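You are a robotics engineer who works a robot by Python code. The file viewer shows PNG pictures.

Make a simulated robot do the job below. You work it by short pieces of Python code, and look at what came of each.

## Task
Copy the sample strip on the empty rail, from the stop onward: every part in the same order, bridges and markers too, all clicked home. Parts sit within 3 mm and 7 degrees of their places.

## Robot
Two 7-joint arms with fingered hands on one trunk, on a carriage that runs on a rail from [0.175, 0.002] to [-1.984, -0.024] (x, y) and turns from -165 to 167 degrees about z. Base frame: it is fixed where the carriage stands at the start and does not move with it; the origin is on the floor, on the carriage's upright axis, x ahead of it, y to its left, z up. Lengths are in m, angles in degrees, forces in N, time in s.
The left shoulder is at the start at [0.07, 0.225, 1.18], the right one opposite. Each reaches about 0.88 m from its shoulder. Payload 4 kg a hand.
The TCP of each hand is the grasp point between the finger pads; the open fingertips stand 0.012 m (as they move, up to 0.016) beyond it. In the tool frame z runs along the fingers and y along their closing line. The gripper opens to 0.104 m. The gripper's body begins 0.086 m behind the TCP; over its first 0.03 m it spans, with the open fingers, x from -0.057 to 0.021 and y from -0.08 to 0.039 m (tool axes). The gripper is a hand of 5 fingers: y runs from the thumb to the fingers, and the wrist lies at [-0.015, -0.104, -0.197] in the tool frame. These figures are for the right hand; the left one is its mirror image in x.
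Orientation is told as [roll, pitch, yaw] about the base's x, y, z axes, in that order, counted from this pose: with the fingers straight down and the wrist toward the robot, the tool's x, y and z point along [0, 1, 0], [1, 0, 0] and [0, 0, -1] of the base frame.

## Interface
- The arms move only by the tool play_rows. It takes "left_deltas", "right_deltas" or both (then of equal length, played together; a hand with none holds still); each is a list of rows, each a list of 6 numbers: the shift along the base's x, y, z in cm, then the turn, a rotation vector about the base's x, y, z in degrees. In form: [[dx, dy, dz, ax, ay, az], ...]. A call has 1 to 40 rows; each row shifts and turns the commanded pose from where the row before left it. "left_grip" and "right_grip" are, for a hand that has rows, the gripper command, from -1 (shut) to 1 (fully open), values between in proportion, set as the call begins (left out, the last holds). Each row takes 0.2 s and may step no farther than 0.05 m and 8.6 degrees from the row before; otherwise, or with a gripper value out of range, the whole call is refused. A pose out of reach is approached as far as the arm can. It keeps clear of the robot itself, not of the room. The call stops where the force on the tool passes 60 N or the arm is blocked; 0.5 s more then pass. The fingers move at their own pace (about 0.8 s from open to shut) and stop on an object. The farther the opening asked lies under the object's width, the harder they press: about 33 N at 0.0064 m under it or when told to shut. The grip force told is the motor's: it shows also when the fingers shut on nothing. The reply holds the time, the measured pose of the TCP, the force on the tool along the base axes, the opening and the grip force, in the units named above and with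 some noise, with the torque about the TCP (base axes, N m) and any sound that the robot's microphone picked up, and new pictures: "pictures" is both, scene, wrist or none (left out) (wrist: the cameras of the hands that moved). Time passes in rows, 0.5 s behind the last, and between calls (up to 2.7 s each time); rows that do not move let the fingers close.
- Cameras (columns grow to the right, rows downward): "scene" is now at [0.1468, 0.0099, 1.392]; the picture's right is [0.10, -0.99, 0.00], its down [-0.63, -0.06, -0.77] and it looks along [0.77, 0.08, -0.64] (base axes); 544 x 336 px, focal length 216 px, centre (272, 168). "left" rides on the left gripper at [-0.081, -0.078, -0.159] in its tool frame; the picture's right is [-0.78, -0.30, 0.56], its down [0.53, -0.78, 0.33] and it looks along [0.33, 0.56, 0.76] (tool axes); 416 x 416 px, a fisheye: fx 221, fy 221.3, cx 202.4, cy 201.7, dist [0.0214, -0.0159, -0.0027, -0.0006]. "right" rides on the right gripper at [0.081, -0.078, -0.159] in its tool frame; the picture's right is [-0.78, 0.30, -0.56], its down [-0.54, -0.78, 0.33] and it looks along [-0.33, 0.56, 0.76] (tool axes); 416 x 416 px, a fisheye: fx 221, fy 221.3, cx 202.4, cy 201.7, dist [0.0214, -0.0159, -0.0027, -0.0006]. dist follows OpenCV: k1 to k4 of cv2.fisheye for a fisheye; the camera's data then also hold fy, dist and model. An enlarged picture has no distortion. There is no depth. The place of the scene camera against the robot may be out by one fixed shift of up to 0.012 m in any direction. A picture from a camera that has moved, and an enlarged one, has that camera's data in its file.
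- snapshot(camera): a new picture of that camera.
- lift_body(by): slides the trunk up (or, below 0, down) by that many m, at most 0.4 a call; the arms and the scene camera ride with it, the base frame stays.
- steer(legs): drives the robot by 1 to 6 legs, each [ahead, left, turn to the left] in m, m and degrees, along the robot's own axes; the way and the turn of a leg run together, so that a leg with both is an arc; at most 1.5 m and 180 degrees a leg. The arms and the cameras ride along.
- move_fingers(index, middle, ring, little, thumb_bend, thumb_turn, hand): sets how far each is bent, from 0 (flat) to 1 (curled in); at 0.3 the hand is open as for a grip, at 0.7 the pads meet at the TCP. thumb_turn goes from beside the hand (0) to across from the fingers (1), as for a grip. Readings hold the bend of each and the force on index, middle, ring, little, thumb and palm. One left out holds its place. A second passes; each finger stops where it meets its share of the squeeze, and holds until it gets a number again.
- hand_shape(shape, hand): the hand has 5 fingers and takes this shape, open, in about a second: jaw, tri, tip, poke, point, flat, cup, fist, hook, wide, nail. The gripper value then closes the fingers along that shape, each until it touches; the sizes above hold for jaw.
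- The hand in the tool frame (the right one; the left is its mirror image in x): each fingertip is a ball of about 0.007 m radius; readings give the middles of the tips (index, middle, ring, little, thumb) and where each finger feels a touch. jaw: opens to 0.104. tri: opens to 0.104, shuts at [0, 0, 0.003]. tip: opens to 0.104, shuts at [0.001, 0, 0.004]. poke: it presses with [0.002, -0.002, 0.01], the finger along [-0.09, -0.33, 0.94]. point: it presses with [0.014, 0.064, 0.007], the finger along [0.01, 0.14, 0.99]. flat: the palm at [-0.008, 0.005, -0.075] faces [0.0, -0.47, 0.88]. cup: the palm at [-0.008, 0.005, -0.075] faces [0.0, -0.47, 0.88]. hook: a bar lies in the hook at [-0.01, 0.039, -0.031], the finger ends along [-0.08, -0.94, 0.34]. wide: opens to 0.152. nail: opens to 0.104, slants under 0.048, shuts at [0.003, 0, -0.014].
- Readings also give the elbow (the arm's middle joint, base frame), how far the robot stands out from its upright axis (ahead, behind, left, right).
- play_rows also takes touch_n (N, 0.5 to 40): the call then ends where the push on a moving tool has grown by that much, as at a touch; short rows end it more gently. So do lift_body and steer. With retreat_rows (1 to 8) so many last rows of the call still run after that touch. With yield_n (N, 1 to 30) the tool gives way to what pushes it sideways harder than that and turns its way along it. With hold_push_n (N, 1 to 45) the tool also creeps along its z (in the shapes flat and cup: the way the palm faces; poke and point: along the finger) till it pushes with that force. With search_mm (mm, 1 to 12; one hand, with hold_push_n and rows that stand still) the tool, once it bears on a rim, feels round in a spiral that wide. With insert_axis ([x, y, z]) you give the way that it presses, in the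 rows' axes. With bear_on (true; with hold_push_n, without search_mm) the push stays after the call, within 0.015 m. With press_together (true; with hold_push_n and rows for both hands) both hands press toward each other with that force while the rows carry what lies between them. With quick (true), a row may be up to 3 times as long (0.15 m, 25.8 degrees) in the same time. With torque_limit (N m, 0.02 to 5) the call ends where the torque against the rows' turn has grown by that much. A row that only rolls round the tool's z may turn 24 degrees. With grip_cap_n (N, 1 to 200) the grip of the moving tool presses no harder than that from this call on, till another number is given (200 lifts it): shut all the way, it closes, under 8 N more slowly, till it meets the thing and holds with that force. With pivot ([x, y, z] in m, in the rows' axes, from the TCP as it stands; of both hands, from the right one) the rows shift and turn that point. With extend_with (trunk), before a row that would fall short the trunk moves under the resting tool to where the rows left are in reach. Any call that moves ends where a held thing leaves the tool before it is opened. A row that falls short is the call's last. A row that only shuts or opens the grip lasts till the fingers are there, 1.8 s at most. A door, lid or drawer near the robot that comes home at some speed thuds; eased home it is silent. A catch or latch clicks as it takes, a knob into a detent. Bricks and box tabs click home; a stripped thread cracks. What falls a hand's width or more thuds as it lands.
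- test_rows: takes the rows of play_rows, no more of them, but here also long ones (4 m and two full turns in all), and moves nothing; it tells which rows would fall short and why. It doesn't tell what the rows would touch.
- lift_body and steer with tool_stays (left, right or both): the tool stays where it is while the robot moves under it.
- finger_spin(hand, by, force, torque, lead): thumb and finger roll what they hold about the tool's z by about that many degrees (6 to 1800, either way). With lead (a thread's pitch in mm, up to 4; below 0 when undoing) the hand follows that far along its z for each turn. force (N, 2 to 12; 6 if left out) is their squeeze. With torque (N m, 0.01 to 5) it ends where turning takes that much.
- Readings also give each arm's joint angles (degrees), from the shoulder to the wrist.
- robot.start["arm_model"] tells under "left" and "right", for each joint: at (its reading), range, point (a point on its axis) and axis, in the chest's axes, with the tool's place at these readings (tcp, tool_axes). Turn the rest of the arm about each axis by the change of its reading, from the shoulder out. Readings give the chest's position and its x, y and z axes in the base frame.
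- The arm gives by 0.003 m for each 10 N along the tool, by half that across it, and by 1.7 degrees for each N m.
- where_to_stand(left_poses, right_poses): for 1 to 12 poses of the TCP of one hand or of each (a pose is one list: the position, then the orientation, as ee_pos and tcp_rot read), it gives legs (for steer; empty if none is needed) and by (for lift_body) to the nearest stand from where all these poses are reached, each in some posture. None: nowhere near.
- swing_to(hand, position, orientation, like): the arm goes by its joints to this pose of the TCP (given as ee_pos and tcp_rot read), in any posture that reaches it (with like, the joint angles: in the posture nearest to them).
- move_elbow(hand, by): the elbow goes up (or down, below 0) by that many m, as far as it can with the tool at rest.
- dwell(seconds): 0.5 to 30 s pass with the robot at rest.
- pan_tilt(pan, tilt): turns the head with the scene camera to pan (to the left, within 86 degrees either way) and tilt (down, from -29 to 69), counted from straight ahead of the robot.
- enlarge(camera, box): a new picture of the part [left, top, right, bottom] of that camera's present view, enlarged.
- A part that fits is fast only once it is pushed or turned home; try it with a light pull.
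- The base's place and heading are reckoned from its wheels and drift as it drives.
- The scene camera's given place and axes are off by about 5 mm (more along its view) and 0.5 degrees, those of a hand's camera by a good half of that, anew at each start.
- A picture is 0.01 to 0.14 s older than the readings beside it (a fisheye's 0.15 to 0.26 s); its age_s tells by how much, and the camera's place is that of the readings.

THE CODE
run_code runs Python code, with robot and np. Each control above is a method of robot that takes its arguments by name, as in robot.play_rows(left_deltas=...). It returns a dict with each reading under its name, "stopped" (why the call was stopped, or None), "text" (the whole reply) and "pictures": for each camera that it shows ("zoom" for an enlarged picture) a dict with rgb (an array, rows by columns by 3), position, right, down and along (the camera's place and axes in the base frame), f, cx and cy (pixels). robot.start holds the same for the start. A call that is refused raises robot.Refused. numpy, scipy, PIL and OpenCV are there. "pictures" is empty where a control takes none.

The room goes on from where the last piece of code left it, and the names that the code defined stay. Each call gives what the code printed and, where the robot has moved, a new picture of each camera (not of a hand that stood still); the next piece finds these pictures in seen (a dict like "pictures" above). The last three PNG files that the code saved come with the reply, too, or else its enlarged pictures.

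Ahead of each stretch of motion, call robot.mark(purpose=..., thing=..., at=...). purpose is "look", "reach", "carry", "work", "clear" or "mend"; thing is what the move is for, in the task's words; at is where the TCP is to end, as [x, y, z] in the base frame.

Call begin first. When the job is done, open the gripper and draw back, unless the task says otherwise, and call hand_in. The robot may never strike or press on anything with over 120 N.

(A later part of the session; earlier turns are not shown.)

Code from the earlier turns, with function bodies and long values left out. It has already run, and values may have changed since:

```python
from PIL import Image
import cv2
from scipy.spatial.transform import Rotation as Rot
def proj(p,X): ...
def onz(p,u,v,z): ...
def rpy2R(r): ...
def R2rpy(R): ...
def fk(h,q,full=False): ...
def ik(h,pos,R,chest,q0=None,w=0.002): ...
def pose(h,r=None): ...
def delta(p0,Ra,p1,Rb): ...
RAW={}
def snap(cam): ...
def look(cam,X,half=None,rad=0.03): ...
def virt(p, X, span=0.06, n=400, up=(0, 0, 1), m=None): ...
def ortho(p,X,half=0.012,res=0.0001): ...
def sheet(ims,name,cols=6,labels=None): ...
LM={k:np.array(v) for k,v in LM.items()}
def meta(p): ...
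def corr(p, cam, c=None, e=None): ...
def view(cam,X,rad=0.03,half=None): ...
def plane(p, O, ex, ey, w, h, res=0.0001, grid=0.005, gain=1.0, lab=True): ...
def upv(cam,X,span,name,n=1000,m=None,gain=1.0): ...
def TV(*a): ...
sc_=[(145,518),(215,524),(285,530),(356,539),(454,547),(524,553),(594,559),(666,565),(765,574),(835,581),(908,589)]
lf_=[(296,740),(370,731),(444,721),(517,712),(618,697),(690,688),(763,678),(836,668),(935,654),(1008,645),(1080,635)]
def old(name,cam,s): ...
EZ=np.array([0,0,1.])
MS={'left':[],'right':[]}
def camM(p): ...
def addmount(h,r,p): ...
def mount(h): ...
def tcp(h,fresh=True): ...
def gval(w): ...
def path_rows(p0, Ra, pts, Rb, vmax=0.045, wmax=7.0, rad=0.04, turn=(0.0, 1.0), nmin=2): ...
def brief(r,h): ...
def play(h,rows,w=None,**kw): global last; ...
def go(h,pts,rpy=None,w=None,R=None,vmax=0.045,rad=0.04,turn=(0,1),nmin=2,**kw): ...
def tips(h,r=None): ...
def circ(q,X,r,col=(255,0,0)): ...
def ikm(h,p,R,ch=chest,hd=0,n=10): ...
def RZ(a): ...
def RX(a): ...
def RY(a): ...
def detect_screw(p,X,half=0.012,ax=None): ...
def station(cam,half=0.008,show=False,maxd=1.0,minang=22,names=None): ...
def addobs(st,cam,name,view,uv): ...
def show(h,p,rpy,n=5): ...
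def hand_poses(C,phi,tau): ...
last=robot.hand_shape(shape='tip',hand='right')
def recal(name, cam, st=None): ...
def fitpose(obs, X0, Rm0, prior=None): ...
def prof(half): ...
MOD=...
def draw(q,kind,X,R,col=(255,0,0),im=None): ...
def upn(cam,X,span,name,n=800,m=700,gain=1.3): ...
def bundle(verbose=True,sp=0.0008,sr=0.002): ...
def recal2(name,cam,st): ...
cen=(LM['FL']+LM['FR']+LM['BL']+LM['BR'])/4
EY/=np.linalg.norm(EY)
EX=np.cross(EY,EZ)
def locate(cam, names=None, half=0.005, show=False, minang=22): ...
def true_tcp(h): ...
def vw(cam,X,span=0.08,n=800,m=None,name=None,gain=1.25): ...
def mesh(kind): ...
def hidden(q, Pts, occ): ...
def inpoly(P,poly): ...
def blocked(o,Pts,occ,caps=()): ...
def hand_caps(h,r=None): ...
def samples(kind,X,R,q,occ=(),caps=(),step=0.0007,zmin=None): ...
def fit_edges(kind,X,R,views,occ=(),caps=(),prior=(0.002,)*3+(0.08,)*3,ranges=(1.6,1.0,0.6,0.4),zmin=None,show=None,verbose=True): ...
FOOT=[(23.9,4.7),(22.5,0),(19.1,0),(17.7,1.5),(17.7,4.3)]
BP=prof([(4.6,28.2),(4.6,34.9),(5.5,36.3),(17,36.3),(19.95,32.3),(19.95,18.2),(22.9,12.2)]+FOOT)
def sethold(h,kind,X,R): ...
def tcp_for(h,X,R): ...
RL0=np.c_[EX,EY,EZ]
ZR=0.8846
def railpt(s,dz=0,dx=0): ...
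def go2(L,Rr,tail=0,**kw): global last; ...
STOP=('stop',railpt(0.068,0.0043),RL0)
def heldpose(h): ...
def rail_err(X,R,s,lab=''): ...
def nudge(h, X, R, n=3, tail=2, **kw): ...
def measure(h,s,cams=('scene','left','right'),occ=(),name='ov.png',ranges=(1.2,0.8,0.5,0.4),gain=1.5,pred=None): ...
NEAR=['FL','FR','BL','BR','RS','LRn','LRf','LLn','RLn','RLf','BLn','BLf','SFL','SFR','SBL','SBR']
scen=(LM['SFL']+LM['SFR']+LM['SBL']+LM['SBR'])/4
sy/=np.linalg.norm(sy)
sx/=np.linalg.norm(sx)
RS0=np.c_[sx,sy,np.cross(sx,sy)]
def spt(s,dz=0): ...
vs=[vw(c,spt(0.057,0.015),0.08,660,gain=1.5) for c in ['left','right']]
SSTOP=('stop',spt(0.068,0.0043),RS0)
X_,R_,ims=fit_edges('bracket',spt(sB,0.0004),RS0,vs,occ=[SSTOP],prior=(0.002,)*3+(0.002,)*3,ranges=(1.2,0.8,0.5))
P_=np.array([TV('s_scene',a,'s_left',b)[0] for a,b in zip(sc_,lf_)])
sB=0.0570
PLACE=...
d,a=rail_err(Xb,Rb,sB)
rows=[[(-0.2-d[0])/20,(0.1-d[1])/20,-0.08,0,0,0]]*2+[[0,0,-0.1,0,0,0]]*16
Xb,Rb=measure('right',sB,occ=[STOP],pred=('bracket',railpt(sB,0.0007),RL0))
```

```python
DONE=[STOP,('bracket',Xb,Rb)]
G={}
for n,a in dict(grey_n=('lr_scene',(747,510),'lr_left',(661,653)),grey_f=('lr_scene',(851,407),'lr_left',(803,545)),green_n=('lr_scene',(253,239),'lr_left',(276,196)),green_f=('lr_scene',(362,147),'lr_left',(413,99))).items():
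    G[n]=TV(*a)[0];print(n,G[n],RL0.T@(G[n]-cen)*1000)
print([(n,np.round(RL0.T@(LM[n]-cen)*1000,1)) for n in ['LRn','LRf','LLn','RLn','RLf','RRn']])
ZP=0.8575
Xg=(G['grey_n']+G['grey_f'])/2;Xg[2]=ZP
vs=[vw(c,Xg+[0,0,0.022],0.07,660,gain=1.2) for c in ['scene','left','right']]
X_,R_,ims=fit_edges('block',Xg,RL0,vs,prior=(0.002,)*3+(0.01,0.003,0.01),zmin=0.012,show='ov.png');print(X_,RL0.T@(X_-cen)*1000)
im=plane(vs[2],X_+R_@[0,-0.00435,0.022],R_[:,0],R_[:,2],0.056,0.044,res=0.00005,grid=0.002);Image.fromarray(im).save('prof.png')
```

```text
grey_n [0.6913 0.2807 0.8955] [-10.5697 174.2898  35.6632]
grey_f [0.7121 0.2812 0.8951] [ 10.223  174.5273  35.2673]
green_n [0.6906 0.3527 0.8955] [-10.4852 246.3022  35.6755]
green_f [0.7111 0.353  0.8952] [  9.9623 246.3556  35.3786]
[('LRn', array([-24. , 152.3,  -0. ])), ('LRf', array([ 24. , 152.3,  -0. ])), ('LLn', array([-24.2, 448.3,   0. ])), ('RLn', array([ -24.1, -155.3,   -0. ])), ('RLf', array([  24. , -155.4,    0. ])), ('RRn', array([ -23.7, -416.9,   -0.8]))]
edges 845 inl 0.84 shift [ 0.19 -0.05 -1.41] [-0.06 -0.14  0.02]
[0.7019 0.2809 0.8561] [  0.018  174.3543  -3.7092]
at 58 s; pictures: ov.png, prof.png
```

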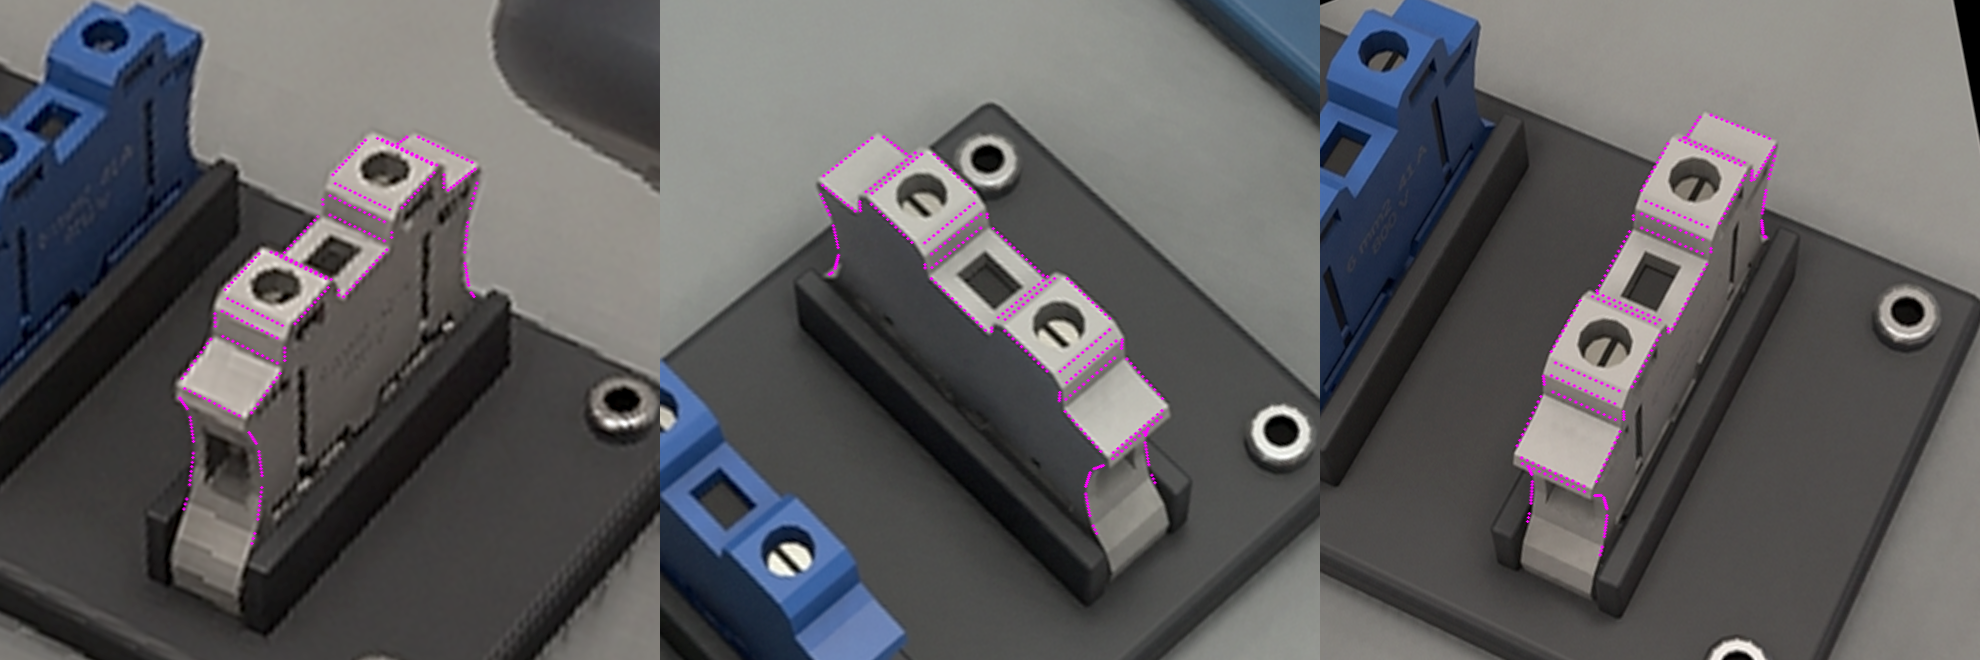

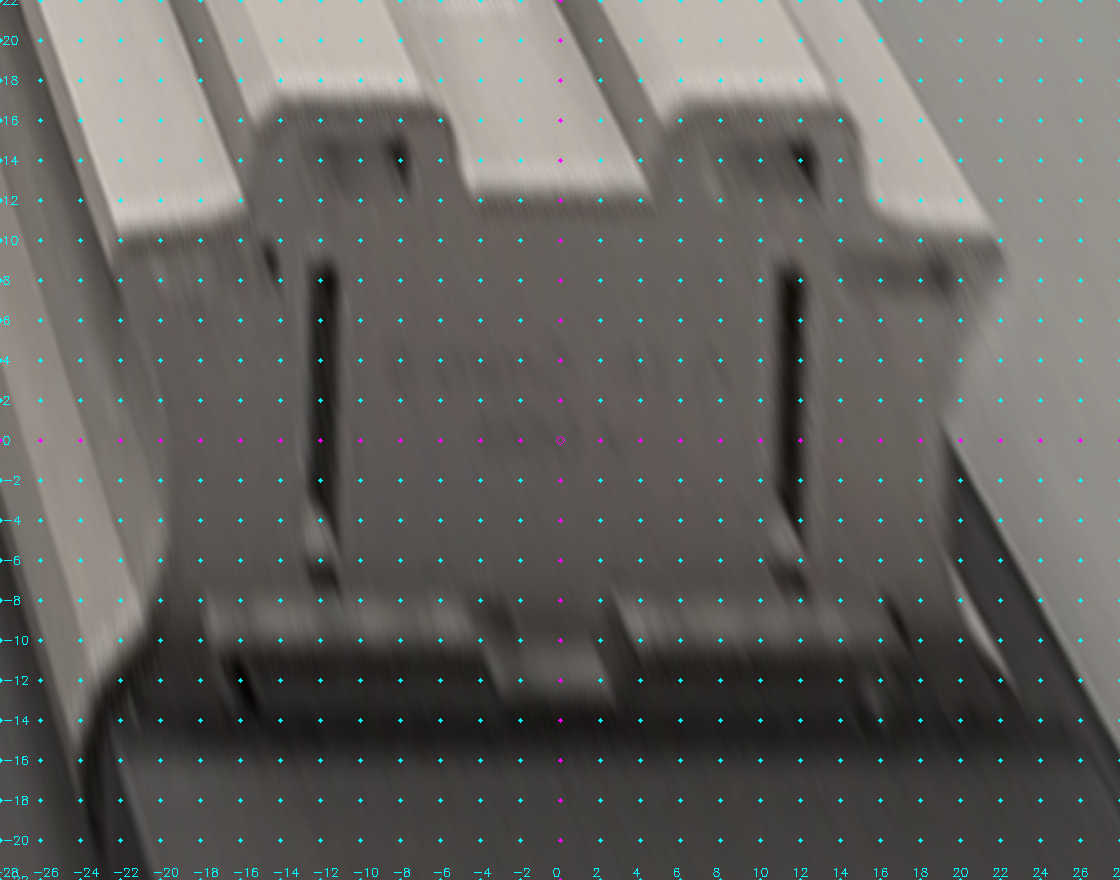

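```python
ZB=0.8567
def rackpt(s): return np.array([cen[0],cen[1],ZB])+EY*s/1000
RV=np.c_[EY,EX,-EZ]   # tool axes for an upright end pinch
def grasp_tcp(X,R,w=0.021,off=0.0): return X+R@[0,off,w+0.0037]
def both(Lr,Rr,wl=None,wr=None,tail=2,**kw):
    global last
    n=max(len(Lr),len(Rr))+tail;Lr=Lr+[[0]*6]*(n-len(Lr));Rr=Rr+[[0]*6]*(n-len(Rr))
    t=robot.test_rows(left_deltas=Lr,right_deltas=Rr)['text']
    if not t.startswith('every'): print('NOT PLAYED',t);raise RuntimeError('reach')
    a=dict(left_deltas=Lr,right_deltas=Rr)
    if wl is not None: a['left_grip']=gval(wl)
    if wr is not None: a['right_grip']=gval(wr)
    last=robot.play_rows(**a,**kw);print(n,'rows');brief(last,'left');brief(last,'right')
def rows_to(h,pts,R,true=True,**kw):
    p0,Ra=true_tcp(h) if true else tcp(h);return path_rows(p0,Ra,pts,R,**kw)
ZERO=[[0]*6]
WAIT={'right':([0.70,-0.16,1.0],rpy2R([0,0,30])),'left':([0.70,0.41,1.0],rpy2R([0,0,-30]))}
Pg=grasp_tcp(rackpt(246.3),RL0);Pr=true_tcp('right')[0]
robot.mark(purpose='reach',thing='green block (part 2)',at=list(map(float,Pg)))
Rr=ZERO*2+rows_to('right',[Pr+[0,-0.001,0.06],WAIT['right'][0]],WAIT['right'][1],vmax=0.04,rad=0.03,turn=(0.15,1))
Lr=ZERO*6+rows_to('left',[Pg+[0,0,0.06],Pg+[0,0,0.022]],RV,vmax=0.025,turn=(0,0.8))
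both(Lr,Rr,wl=0.060,wr=0.058)
```

```text
16 rows
left t 63.0 stop None tcp [0.7    0.3519 0.9033] rpy [0.16 0.07 0.59] F [0.0, 0.0, 0.6] T [-0.01, 0.04, -0.05] open 0.0578 gf 0.1 ff [0.0, 0.0, 0.0, 0.0, 0.0, 0.0]
   >> left joints allow a turn about the tool's z of: [200.0, -130.0]
   >> right joints allow a turn about the tool's z of: [340.0, -10.0]
right t 63.0 stop None tcp [ 0.7003 -0.159   1.001 ] rpy [ 0.21 -0.16 29.98] F [0.0, 0.4, 0.4] T [-0.02, 0.02, 0.01] open 0.0591 gf 0.0 ff [0.1, 0.0, 0.0, 0.0, 0.0, 0.0]
   >> left joints allow a turn about the tool's z of: [200.0, -130.0]
   >> right joints allow a turn about the tool's z of: [340.0, -10.0]
at 63 s; pictures: scene, right, left
```

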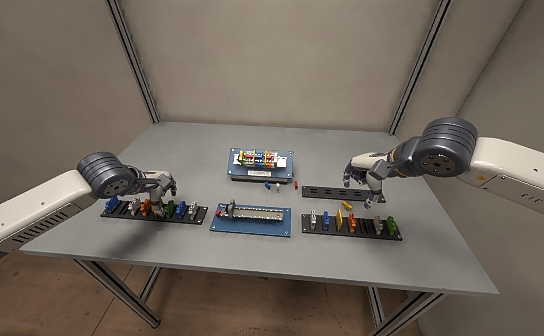

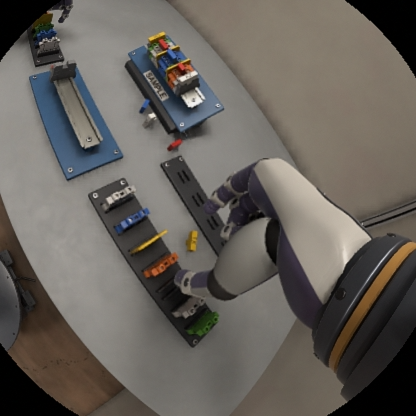

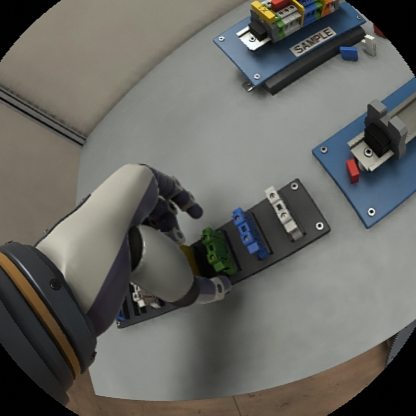

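```python
for c in ['scene','left','right']: locate(c)
vs=[vw(c,railpt(sB,0.016),0.075,600,gain=1.5) for c in ['scene','left','right']]
Xb,Rb,ims=fit_edges('bracket',railpt(sB,0.0007),RL0,vs,occ=[STOP],ranges=(1.0,0.6,0.4),show='ov2.png');rail_err(Xb,Rb,sB);DONE[1]=('bracket',Xb,Rb)
MOD['block']=(prof([(4.6,34.2),(5.4,37.6),(6.4,38.7),(14.0,38.7),(15.0,37.6),(15.7,33.4),(22.0,31.9),(22.1,30.4),(20.3,26.5),(19.5,22),(19.4,18),(20.3,14),(22.8,10.5)]+FOOT),8.6)
vs=[vw(c,rackpt(246.3)+[0,0,0.022],0.07,600,gain=1.5) for c in ['scene','left']]
X_,R_,ims=fit_edges('block',rackpt(246.3),RL0,vs[1:],caps=hand_caps('left'),prior=(0.001,0.001,0.0005,0.01,0.003,0.01),zmin=0.012,show='ov.png');print(RL0.T@(X_-rackpt(246.3))*1000)
im=plane(vs[1],X_+R_@[0,-0.0043,0.022],R_[:,0],R_[:,2],0.056,0.044,res=0.00005,grid=0.002)
pr=np.array(MOD['block'][0]);cv2.polylines(im,[np.round(np.c_[560+pr[:,0]*20,440-(pr[:,1]-22)*20]).astype(np.int32)],True,(255,0,0),1);Image.fromarray(im).save('prof.png')
print('tcp err',RV.T@(true_tcp('left')[0]-Pg)*1000,last['left_fingertips'])
```

```text
scene located ['FL', 'FR', 'BL', 'BR', 'RS', 'LRn', 'LRf', 'RLn', 'RLf', 'BLn', 'BLf', 'SFL', 'SFR', 'SBL', 'SBR'] [ 0.1 -0.  -0.1] [ 0.    0.   -0.01] res max 0.14
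left located ['FL', 'BL', 'LRn', 'LRf', 'LLn', 'SFL', 'SBL'] [0.7 0.3 0.3] [-0.01 -0.05  0.03] res max 0.12
right located ['FL', 'FR', 'BR', 'RS', 'RLn', 'RLf', 'RRn', 'BLn', 'BLf', 'SFL', 'SFR', 'SBR'] [-0.5 -1.  -1.6] [-0.06  0.09  0.07] res max 0.16
edges 1155 inl 0.80 shift [-0.05 -0.03 -0.26] [0.25 0.03 0.15]
 vs place: x -0.05 y -0.03 z 0.44 mm; rot [0.25 0.03 0.15]
edges 277 inl 0.84 shift [-0.26 -0.21 -0.2 ] [-0.25  0.04  0.03]
[-0.2564 -0.2124 -0.2034]
tcp err [ -0.6452  -0.2751 -22.2614] [[-0.0002, 0.037, 0.0042], [0.0094, -0.0046, -0.0476], [0.0252, -0.0073, -0.056], [0.0363, -0.0074, -0.062], [0.0001, -0.0382, 0.0027]]
at 63 s; pictures: ov2.png, ov.png, prof.png
```

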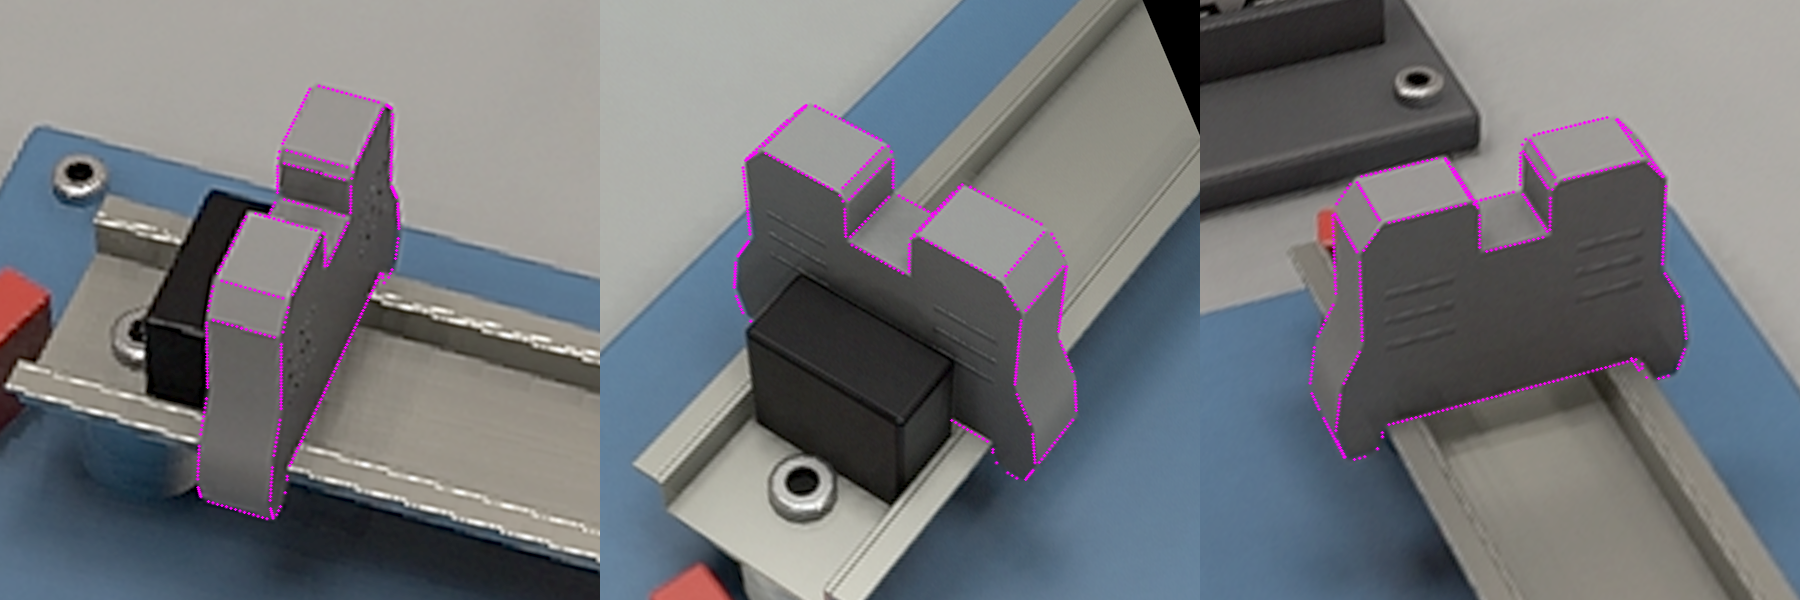

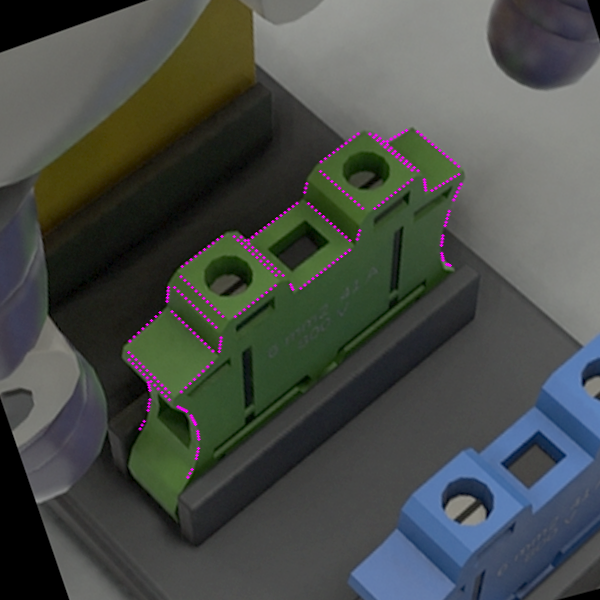

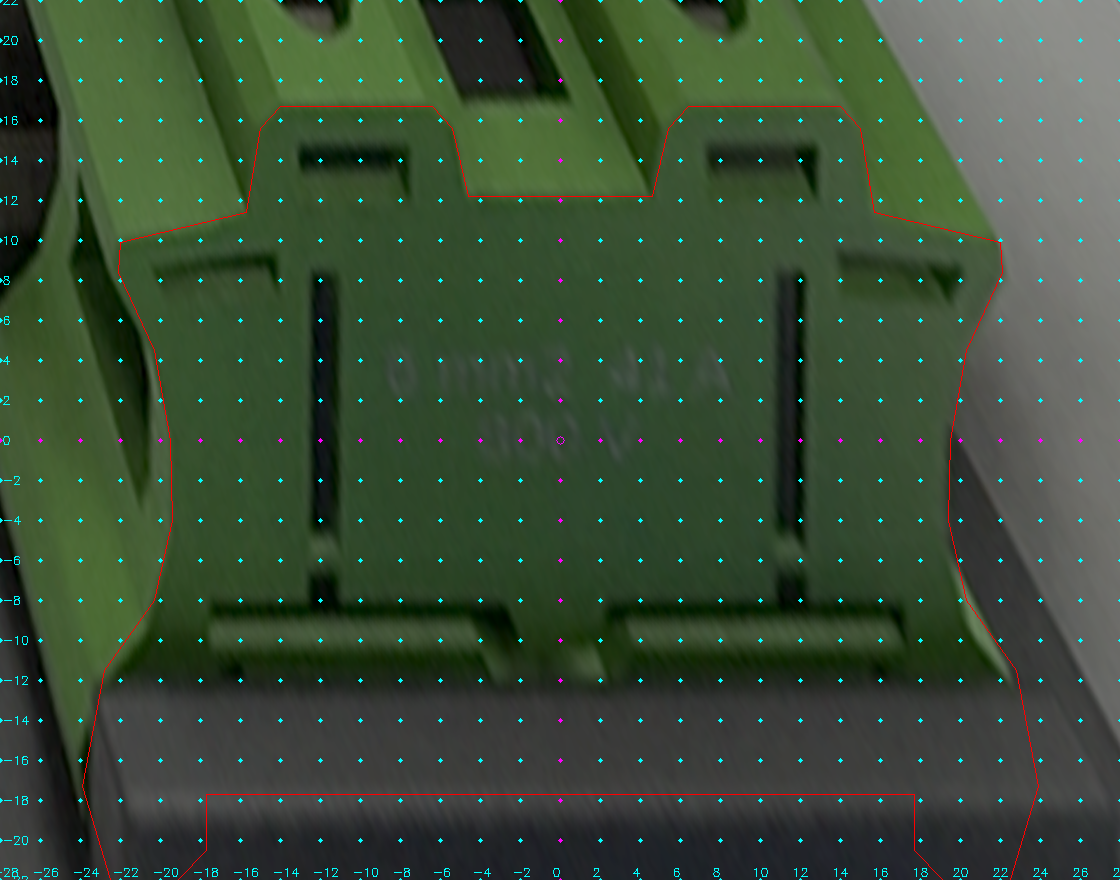

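```python
def brief(r,h):
    P,R=tcp(h);addmount(h,r,RAW[h])
    print(h,'t',r['time'],'tcp',P,'rpy',np.round(R2rpy(R),2),'F',r[h+'_ft_force'],'open',r[h+'_opening'],'gf',r[h+'_gripper_force'],'ff',r[h+'_finger forces'][0],r[h+'_finger forces'][4],'touch',[t for t in (r.get(h+'_touch') or []) if t])
    known=('time:','left_','right_','trunk','robot x','stands','chest','head','left joints','right joints')
    for l in r['text'].split('\n'):
        if not l.startswith(known): print('   >>',l[:130])
    return P,R
MOUNT={h:mount(h) for h in MS}
def mount(h): return MOUNT[h]
def descend_close(h,Pg,R,cap):
    rows=rows_to(h,[Pg],R,vmax=0.008,nmin=4)
    play(h,rows)
    play(h,ZERO*2,w=0.0,grip_cap_n=cap)
Xg=rackpt(246.3)+RL0@[-0.0002,-0.0001,0]
Pg=grasp_tcp(Xg,RL0,off=-0.0006)
descend_close('left',Pg,RV,10)
print(last['left_fingertips'])
locate('left',names=NEAR)
vs=[vw('left',Xg+[0,0,0.022],0.075,700,gain=1.5)]
X_,R_,ims=fit_edges('block',Xg,RL0,vs,caps=hand_caps('left'),prior=(0.001,0.001,0.0005,0.03,0.03,0.03),zmin=0.012,show='ov.png');sethold('left','block',X_,R_)
```

```text
left t 64.3 tcp [0.7013 0.3517 0.8813] rpy [-0.2   0.19  0.54] F [0.6, 0.0, -0.8] open 0.0578 gf 0.1 ff 0.1 0.1 touch []
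left t 66.2 tcp [0.7016 0.3518 0.8817] rpy [-0.19  0.14  0.56] F [-1.0, 0.5, -0.5] open 0.0365 gf 10.0 ff 9.1 9.1 touch [[0.0004, 0.02, 0.0043], [0.0, -0.0208, 0.0024]]
[[0.0005, 0.0241, 0.0038], [0.0088, -0.004, -0.0537], [0.0243, -0.0072, -0.0611], [0.0362, -0.0075, -0.0667], [0.0003, -0.0257, 0.0035]]
left located ['FL', 'BL', 'LRn', 'LRf', 'SFL', 'SBL'] [-0.5  0.8 -0.8] [-0.04 -0.09  0.03] res max 0.12
edges 173 inl 0.86 shift [-0.17 -0.22 -0.09] [-0.81  0.54  0.1 ]
in hand [ 0.08 -0.56 24.36] [ 0.49 -0.59 -0.16]
at 66 s; pictures: scene, left, ov.png
```

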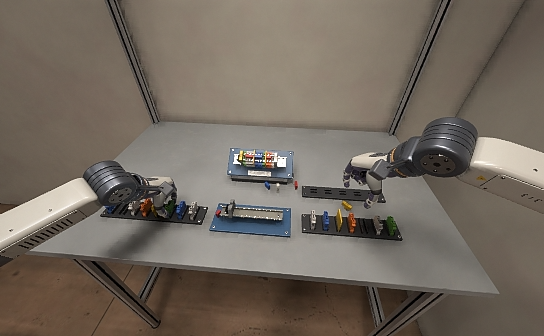

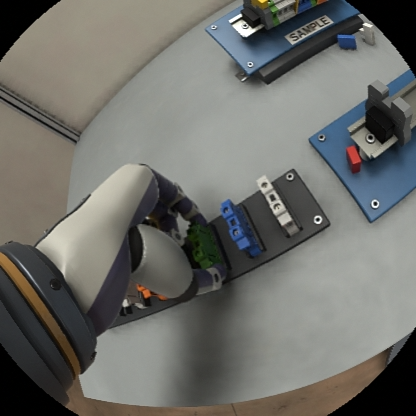

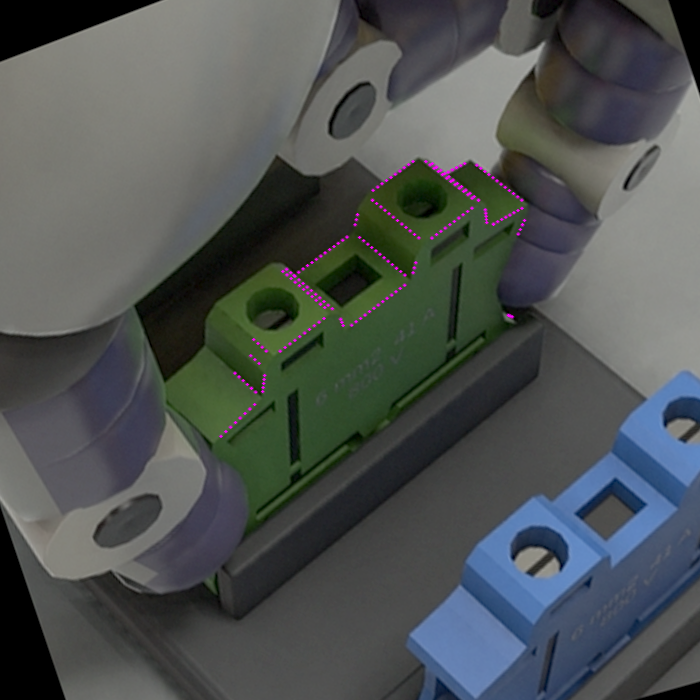

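```python
ZS=0.0005
def carry(h,i,gap=0.004,dz=0.0075,ztop=0.958,vmax=0.03):
    kind,s=PLACE[i];s/=1000
    Ph,Rh=tcp_for(h,railpt(s-gap,ZS+dz),RL0);P0=true_tcp(h)[0]
    robot.mark(purpose='carry',thing=NAMES[i],at=list(map(float,tcp_for(h,railpt(s,ZS),RL0)[0])))
    zt=ztop if h=='left' else ztop-0.012
    pts=[P0+[0,0,0.016],[P0[0],P0[1],zt],[Ph[0],Ph[1]-0.006,zt],Ph-[0,0.003,-0.012],Ph]
    rows=[[0,0,0.3,0,0,0]]+path_rows(P0+[0,0,0.003],true_tcp(h)[1],pts[1:],Rh,vmax=vmax,rad=0.028)+ZERO*2
    play(h,rows)
NAMES=['first end bracket','green block (part 2)','grey block (part 3)','grey block (part 4)','grey block (part 5)','first yellow plate (part 6)','blue block (part 7)','blue block (part 8)','blue block (part 9)','green block (part 10)','second yellow plate (part 11)','orange block (part 12)','orange block (part 13)','grey block (part 14)','last end bracket']
carry('left',1)
X_,R_=measure('left',PLACE[1][1]/1000,occ=DONE[-2:],ranges=(1.5,1.0,0.6,0.4));sethold('left','block',X_,R_)
```

```text
left t 69.7 tcp [0.7053 0.1509 0.9131] rpy [ 0.81 -0.5   0.58] F [-0.2, 0.1, -0.5] open 0.0367 gf 9.6 ff 9.1 9.2 touch [[0.0003, 0.0198, 0.0037], [0.0012, -0.021, 0.0031]]
scene located ['FL', 'FR', 'BL', 'BR', 'RS', 'LRn', 'LRf', 'RLn', 'RLf', 'RRn', 'BLn', 'BLf', 'BRn', 'SFL', 'SFR', 'SBL', 'SBR'] [-0.   0.1 -0. ] [-0.    0.   -0.01] res max 0.18
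left located ['FL', 'FR', 'BR', 'RS', 'LRn', 'RLn', 'RLf', 'BLf', 'SFL', 'SFR', 'SBL', 'SBR'] [-1.   1.2  0.9] [-0.54 -0.    0.02] res max 0.2
right located ['FL', 'FR', 'BR', 'RS', 'LRf', 'RLn', 'RLf', 'BLn', 'BLf', 'SFL', 'SFR', 'SBR'] [-0.9 -1.1 -1.8] [-0.07  0.11  0.04] res max 0.19
edges 663 inl 0.85 shift [-0.74 -0.05  0.38] [-0.54  1.22  0.13]
fit vs place: x -0.23 y -3.37 z 9.02 mm; rot [-0.85  1.22  0.25]
in hand [ 0.03 -1.29 23.98] [ 1.71 -1.12 -0.29]
at 70 s; pictures: scene, left, ov.png
```

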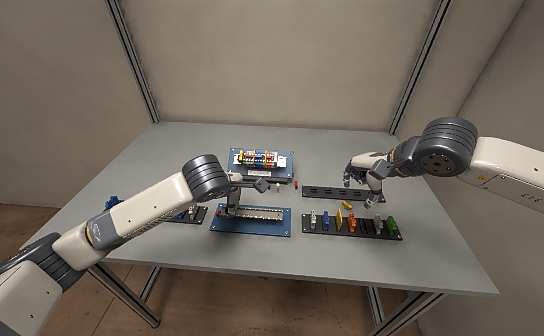

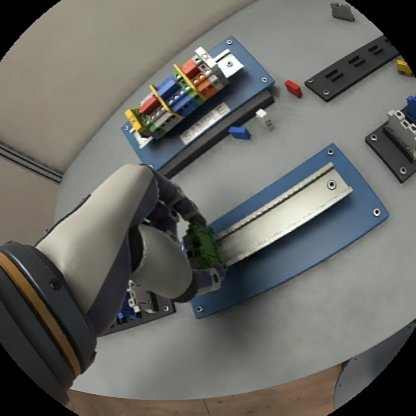

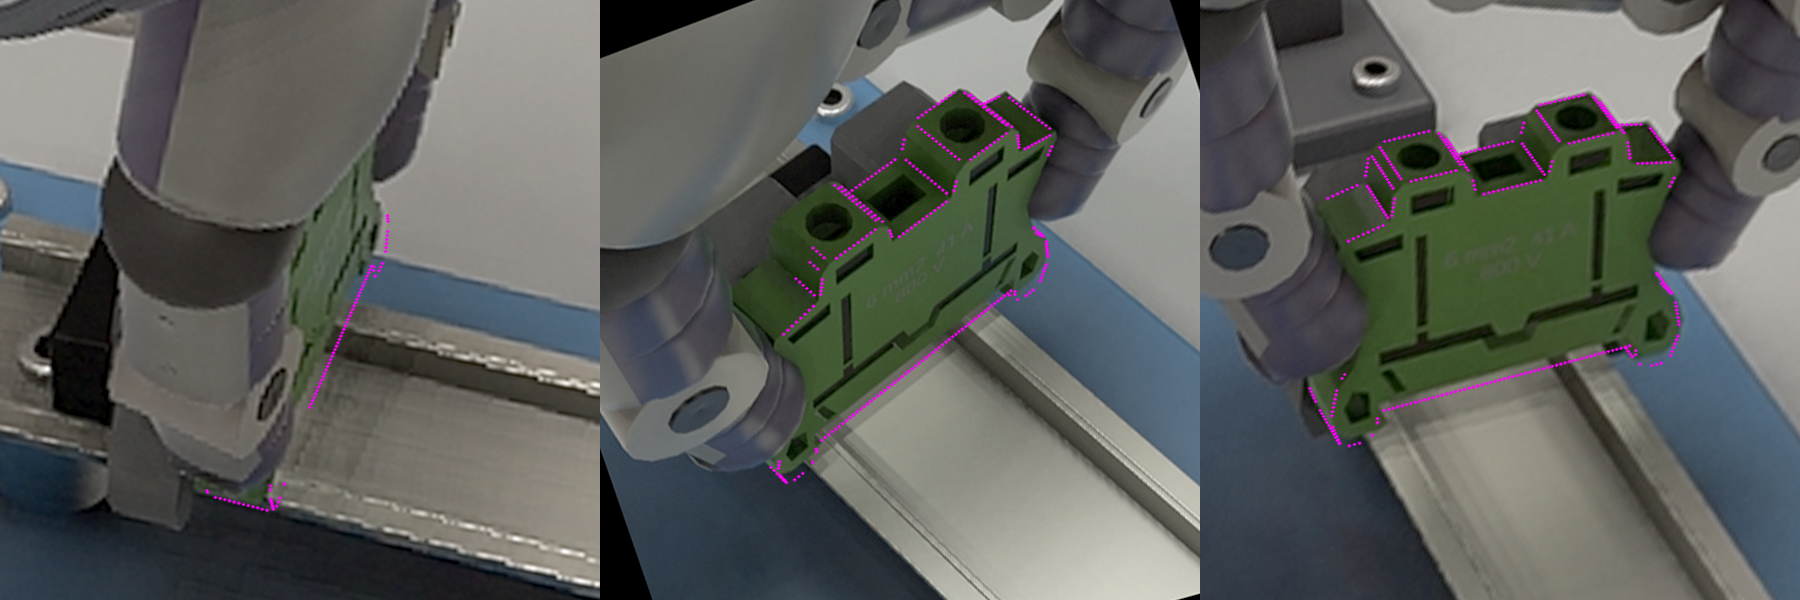

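```python
for c in ['scene','left','right']: locate(c,names=NEAR)
vs=[vw(c,X_+[0,0,0.018],0.07,640,gain=1.5) for c in ['scene','left','right']]
base=MOD['block'][0]
def blockmod(db,t=8.6):
    return (prof([(4.6,34.2-db),(5.4,37.6-db),(6.4,38.7-db),(14.0,38.7-db),(15.0,37.6-db),(15.7,33.4-db),(22.0,31.9-db),(22.1,30.4-db),(20.3,26.5-db),(19.5,22-db),(19.4,18-db),(20.3,14-db),(22.8,10.5-db)]+FOOT),t)
for db in [0,0.6,1.2,1.8]:
    MOD['block']=blockmod(db);print(db,end=' ')
    Xa,Ra_,ims=fit_edges('block',X_+[0,0,db/1000],R_,vs,occ=DONE[-2:],caps=hand_caps('left'),ranges=(2,1.5,1.0,0.6,0.4));rail_err(Xa,Ra_,0.0476)
    if db==1.2: keep=(Xa,Ra_,ims)
MOD['block']=blockmod(1.2);Xa,Ra_,ims=keep;sheet(ims,'ov.png',3)
out=[]
for q in vs[1:]:
    im=plane(q,Xa+Ra_@[0,-0.0043,0.02],Ra_[:,0],Ra_[:,2],0.054,0.044,res=0.00006,grid=0.002)
    pr=np.array(MOD['block'][0]);cv2.polylines(im,[np.round(np.c_[450+pr[:,0]/0.06,366.5-(pr[:,1]-20)/0.06]).astype(np.int32)],True,(255,0,0),1);out.append(im)
sheet(out,'prof.png',2)
```

```text
scene located ['FL', 'FR', 'BL', 'BR', 'RS', 'LRn', 'LRf', 'RLn', 'RLf', 'BLn', 'BLf', 'SFL', 'SFR', 'SBL', 'SBR'] [ 0.   0.1 -0.1] [-0.01 -0.   -0.  ] res max 0.2
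left located ['FL', 'FR', 'BR', 'RS', 'LRn', 'RLn', 'RLf', 'BLf', 'SFL', 'SFR', 'SBL', 'SBR'] [-1.   1.2  0.9] [-0.54 -0.    0.02] res max 0.2
right located ['FL', 'FR', 'BR', 'RS', 'LRf', 'RLn', 'RLf', 'BLn', 'BLf', 'SFL', 'SFR', 'SBR'] [-0.9 -1.1 -1.8] [-0.07  0.11  0.04] res max 0.18
0 edges 619 inl 0.77 shift [-0.23  1.36  0.41] [2.49 0.13 0.22]
 vs place: x -0.46 y -2.00 z 9.41 mm; rot [1.64 1.35 0.45]
0.6 edges 614 inl 0.79 shift [-0.21  1.15  0.05] [1.81 0.37 0.23]
 vs place: x -0.45 y -2.22 z 9.65 mm; rot [0.96 1.59 0.46]
1.2 edges 611 inl 0.79 shift [ 0.56  0.91 -0.36] [ 1.   -0.46 -0.23]
 vs place: x 0.32 y -2.46 z 9.83 mm; rot [0.14 0.76 0.02]
1.8 edges 625 inl 0.80 shift [ 0.43  0.61 -0.48] [ 0.4  -0.15 -0.17]
 vs place: x 0.18 y -2.76 z 10.32 mm; rot [-0.46  1.06  0.08]
at 70 s; pictures: ov.png, prof.png
```

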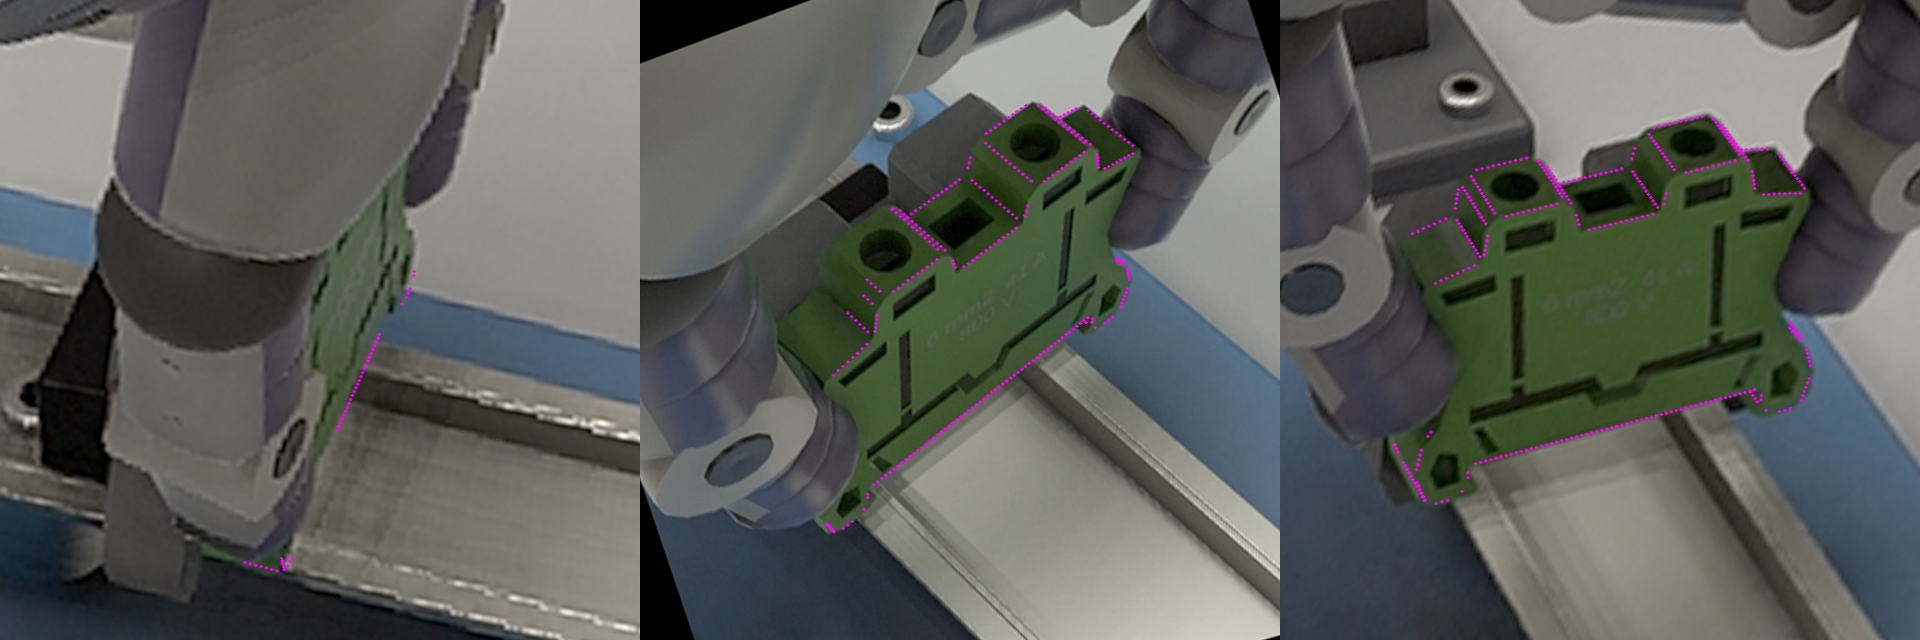

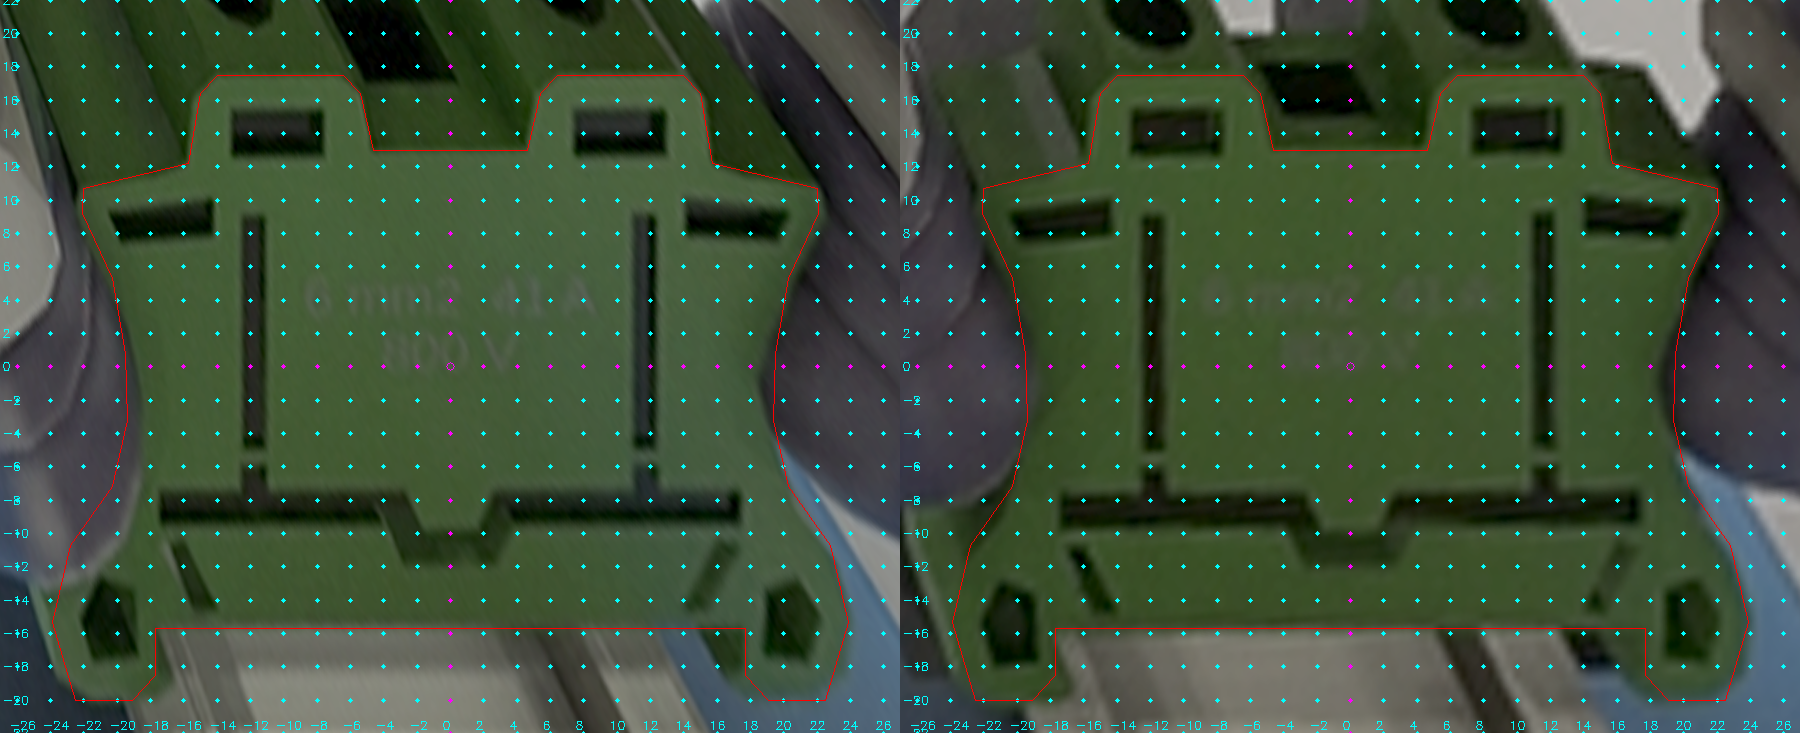

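```python
MOD['block']=(prof([(4.6,33.0),(5.4,36.4),(6.4,37.5),(14.0,37.5),(15.0,36.4),(15.7,32.2),(22.0,30.7),(22.1,29.2),(20.0,25.3),(18.9,20.8),(18.9,16.8),(19.8,13),(22.2,9),(24,4.5),(22.4,0.4),(19.2,0.4),(17.7,1.7),(17.7,4.3)]),8.6)
ZB=0.8577
def grasp_tcp(X,R,w=0.020,off=0.0): return X+R@[0,off,w+0.0037]
X_,R_,ims=fit_edges('block',Xa,Ra_,vs,occ=DONE[-2:],caps=hand_caps('left'),ranges=(1.0,0.6,0.4));rail_err(X_,R_,0.0476);sethold('left','block',X_,R_)
def seat(h,i,bias=0.0005,force=10,over=0.009,rotk=1.0):
    kind,s=PLACE[i];s/=1000
    robot.mark(purpose='work',thing=NAMES[i]+', pressed onto the rail',at=list(map(float,tcp_for(h,railpt(s,ZS),RL0)[0])))
    Pt,Rt=true_tcp(h);Pn,Rn=tcp_for(h,railpt(s+bias,ZS+0.0052),RL0);d=(Pn-Pt)*100;rv=np.degrees(Rot.from_matrix(Rn@Rt.T).as_rotvec())*rotk
    rows=[[d[0]*a,d[1]*a,d[2]*b,*(rv*a)] for a,b in ((0.4,0.1),(0.4,0.25),(0.2,0.3),(0,0.35))]
    n=int(round((0.0052+over)/0.0012));rows+=[[0,0,-0.12,0,0,0]]*n
    play(h,[list(map(float,r)) for r in rows],touch_n=force)
    return 'snap' in last['text'] or 'click' in last['text']
ok=seat('left',1);print('snapped',ok)
X_,R_=measure('left',0.0476,occ=DONE[-2:],pred=('block',railpt(0.0476,ZS),RL0),ranges=(1.5,1.0,0.6,0.4))
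```

```text
edges 610 inl 0.82 shift [ 0.19 -0.01  0.02] [-0.01 -0.3  -0.28]
 vs place: x 0.51 y -2.47 z 9.85 mm; rot [ 0.13  0.45 -0.27]
in hand [ 0.94 -0.54 23.16] [ 0.95 -0.14  0.24]
left t 73.5 tcp [0.7049 0.1525 0.9036] rpy [ 0.21 -1.44  0.81] F [0.4, 0.6, 3.8] open 0.0371 gf 9.2 ff 9.5 9.5 touch [[0.0, 0.0196, 0.0042], [0.0009, -0.021, 0.0024]]
   >> heard: snap
   >> stopped in row 16 (left hand): the force on the tool changed by as much as was asked; the commanded pose now lies on the row's lin
snapped True
scene located ['FL', 'FR', 'BL', 'BR', 'RS', 'LRn', 'LRf', 'RLn', 'RLf', 'RRn', 'BLn', 'BLf', 'SFL', 'SFR', 'SBL', 'SBR'] [0. 0. 0.] [-0.    0.   -0.01] res max 0.14
left located ['FL', 'FR', 'BR', 'RS', 'LRn', 'RLf', 'BLn', 'BLf', 'SFL', 'SFR', 'SBL', 'SBR'] [-0.7  0.2 -0.2] [ 0.05  0.09 -0.14] res max 0.17
right located ['FL', 'FR', 'BR', 'RS', 'RLn', 'RLf', 'BLn', 'BLf', 'SFL', 'SFR', 'SBR'] [-2.3 -0.2 -0.2] [0.   0.06 0.05] res max 0.1
edges 643 inl 0.80 shift [ 0.07 -0.36  0.39] [-0.53  0.16 -0.39]
fit vs place: x 0.07 y -0.36 z 0.89 mm; rot [-0.53  0.16 -0.39]
at 73 s; pictures: scene, left, ov.png
```

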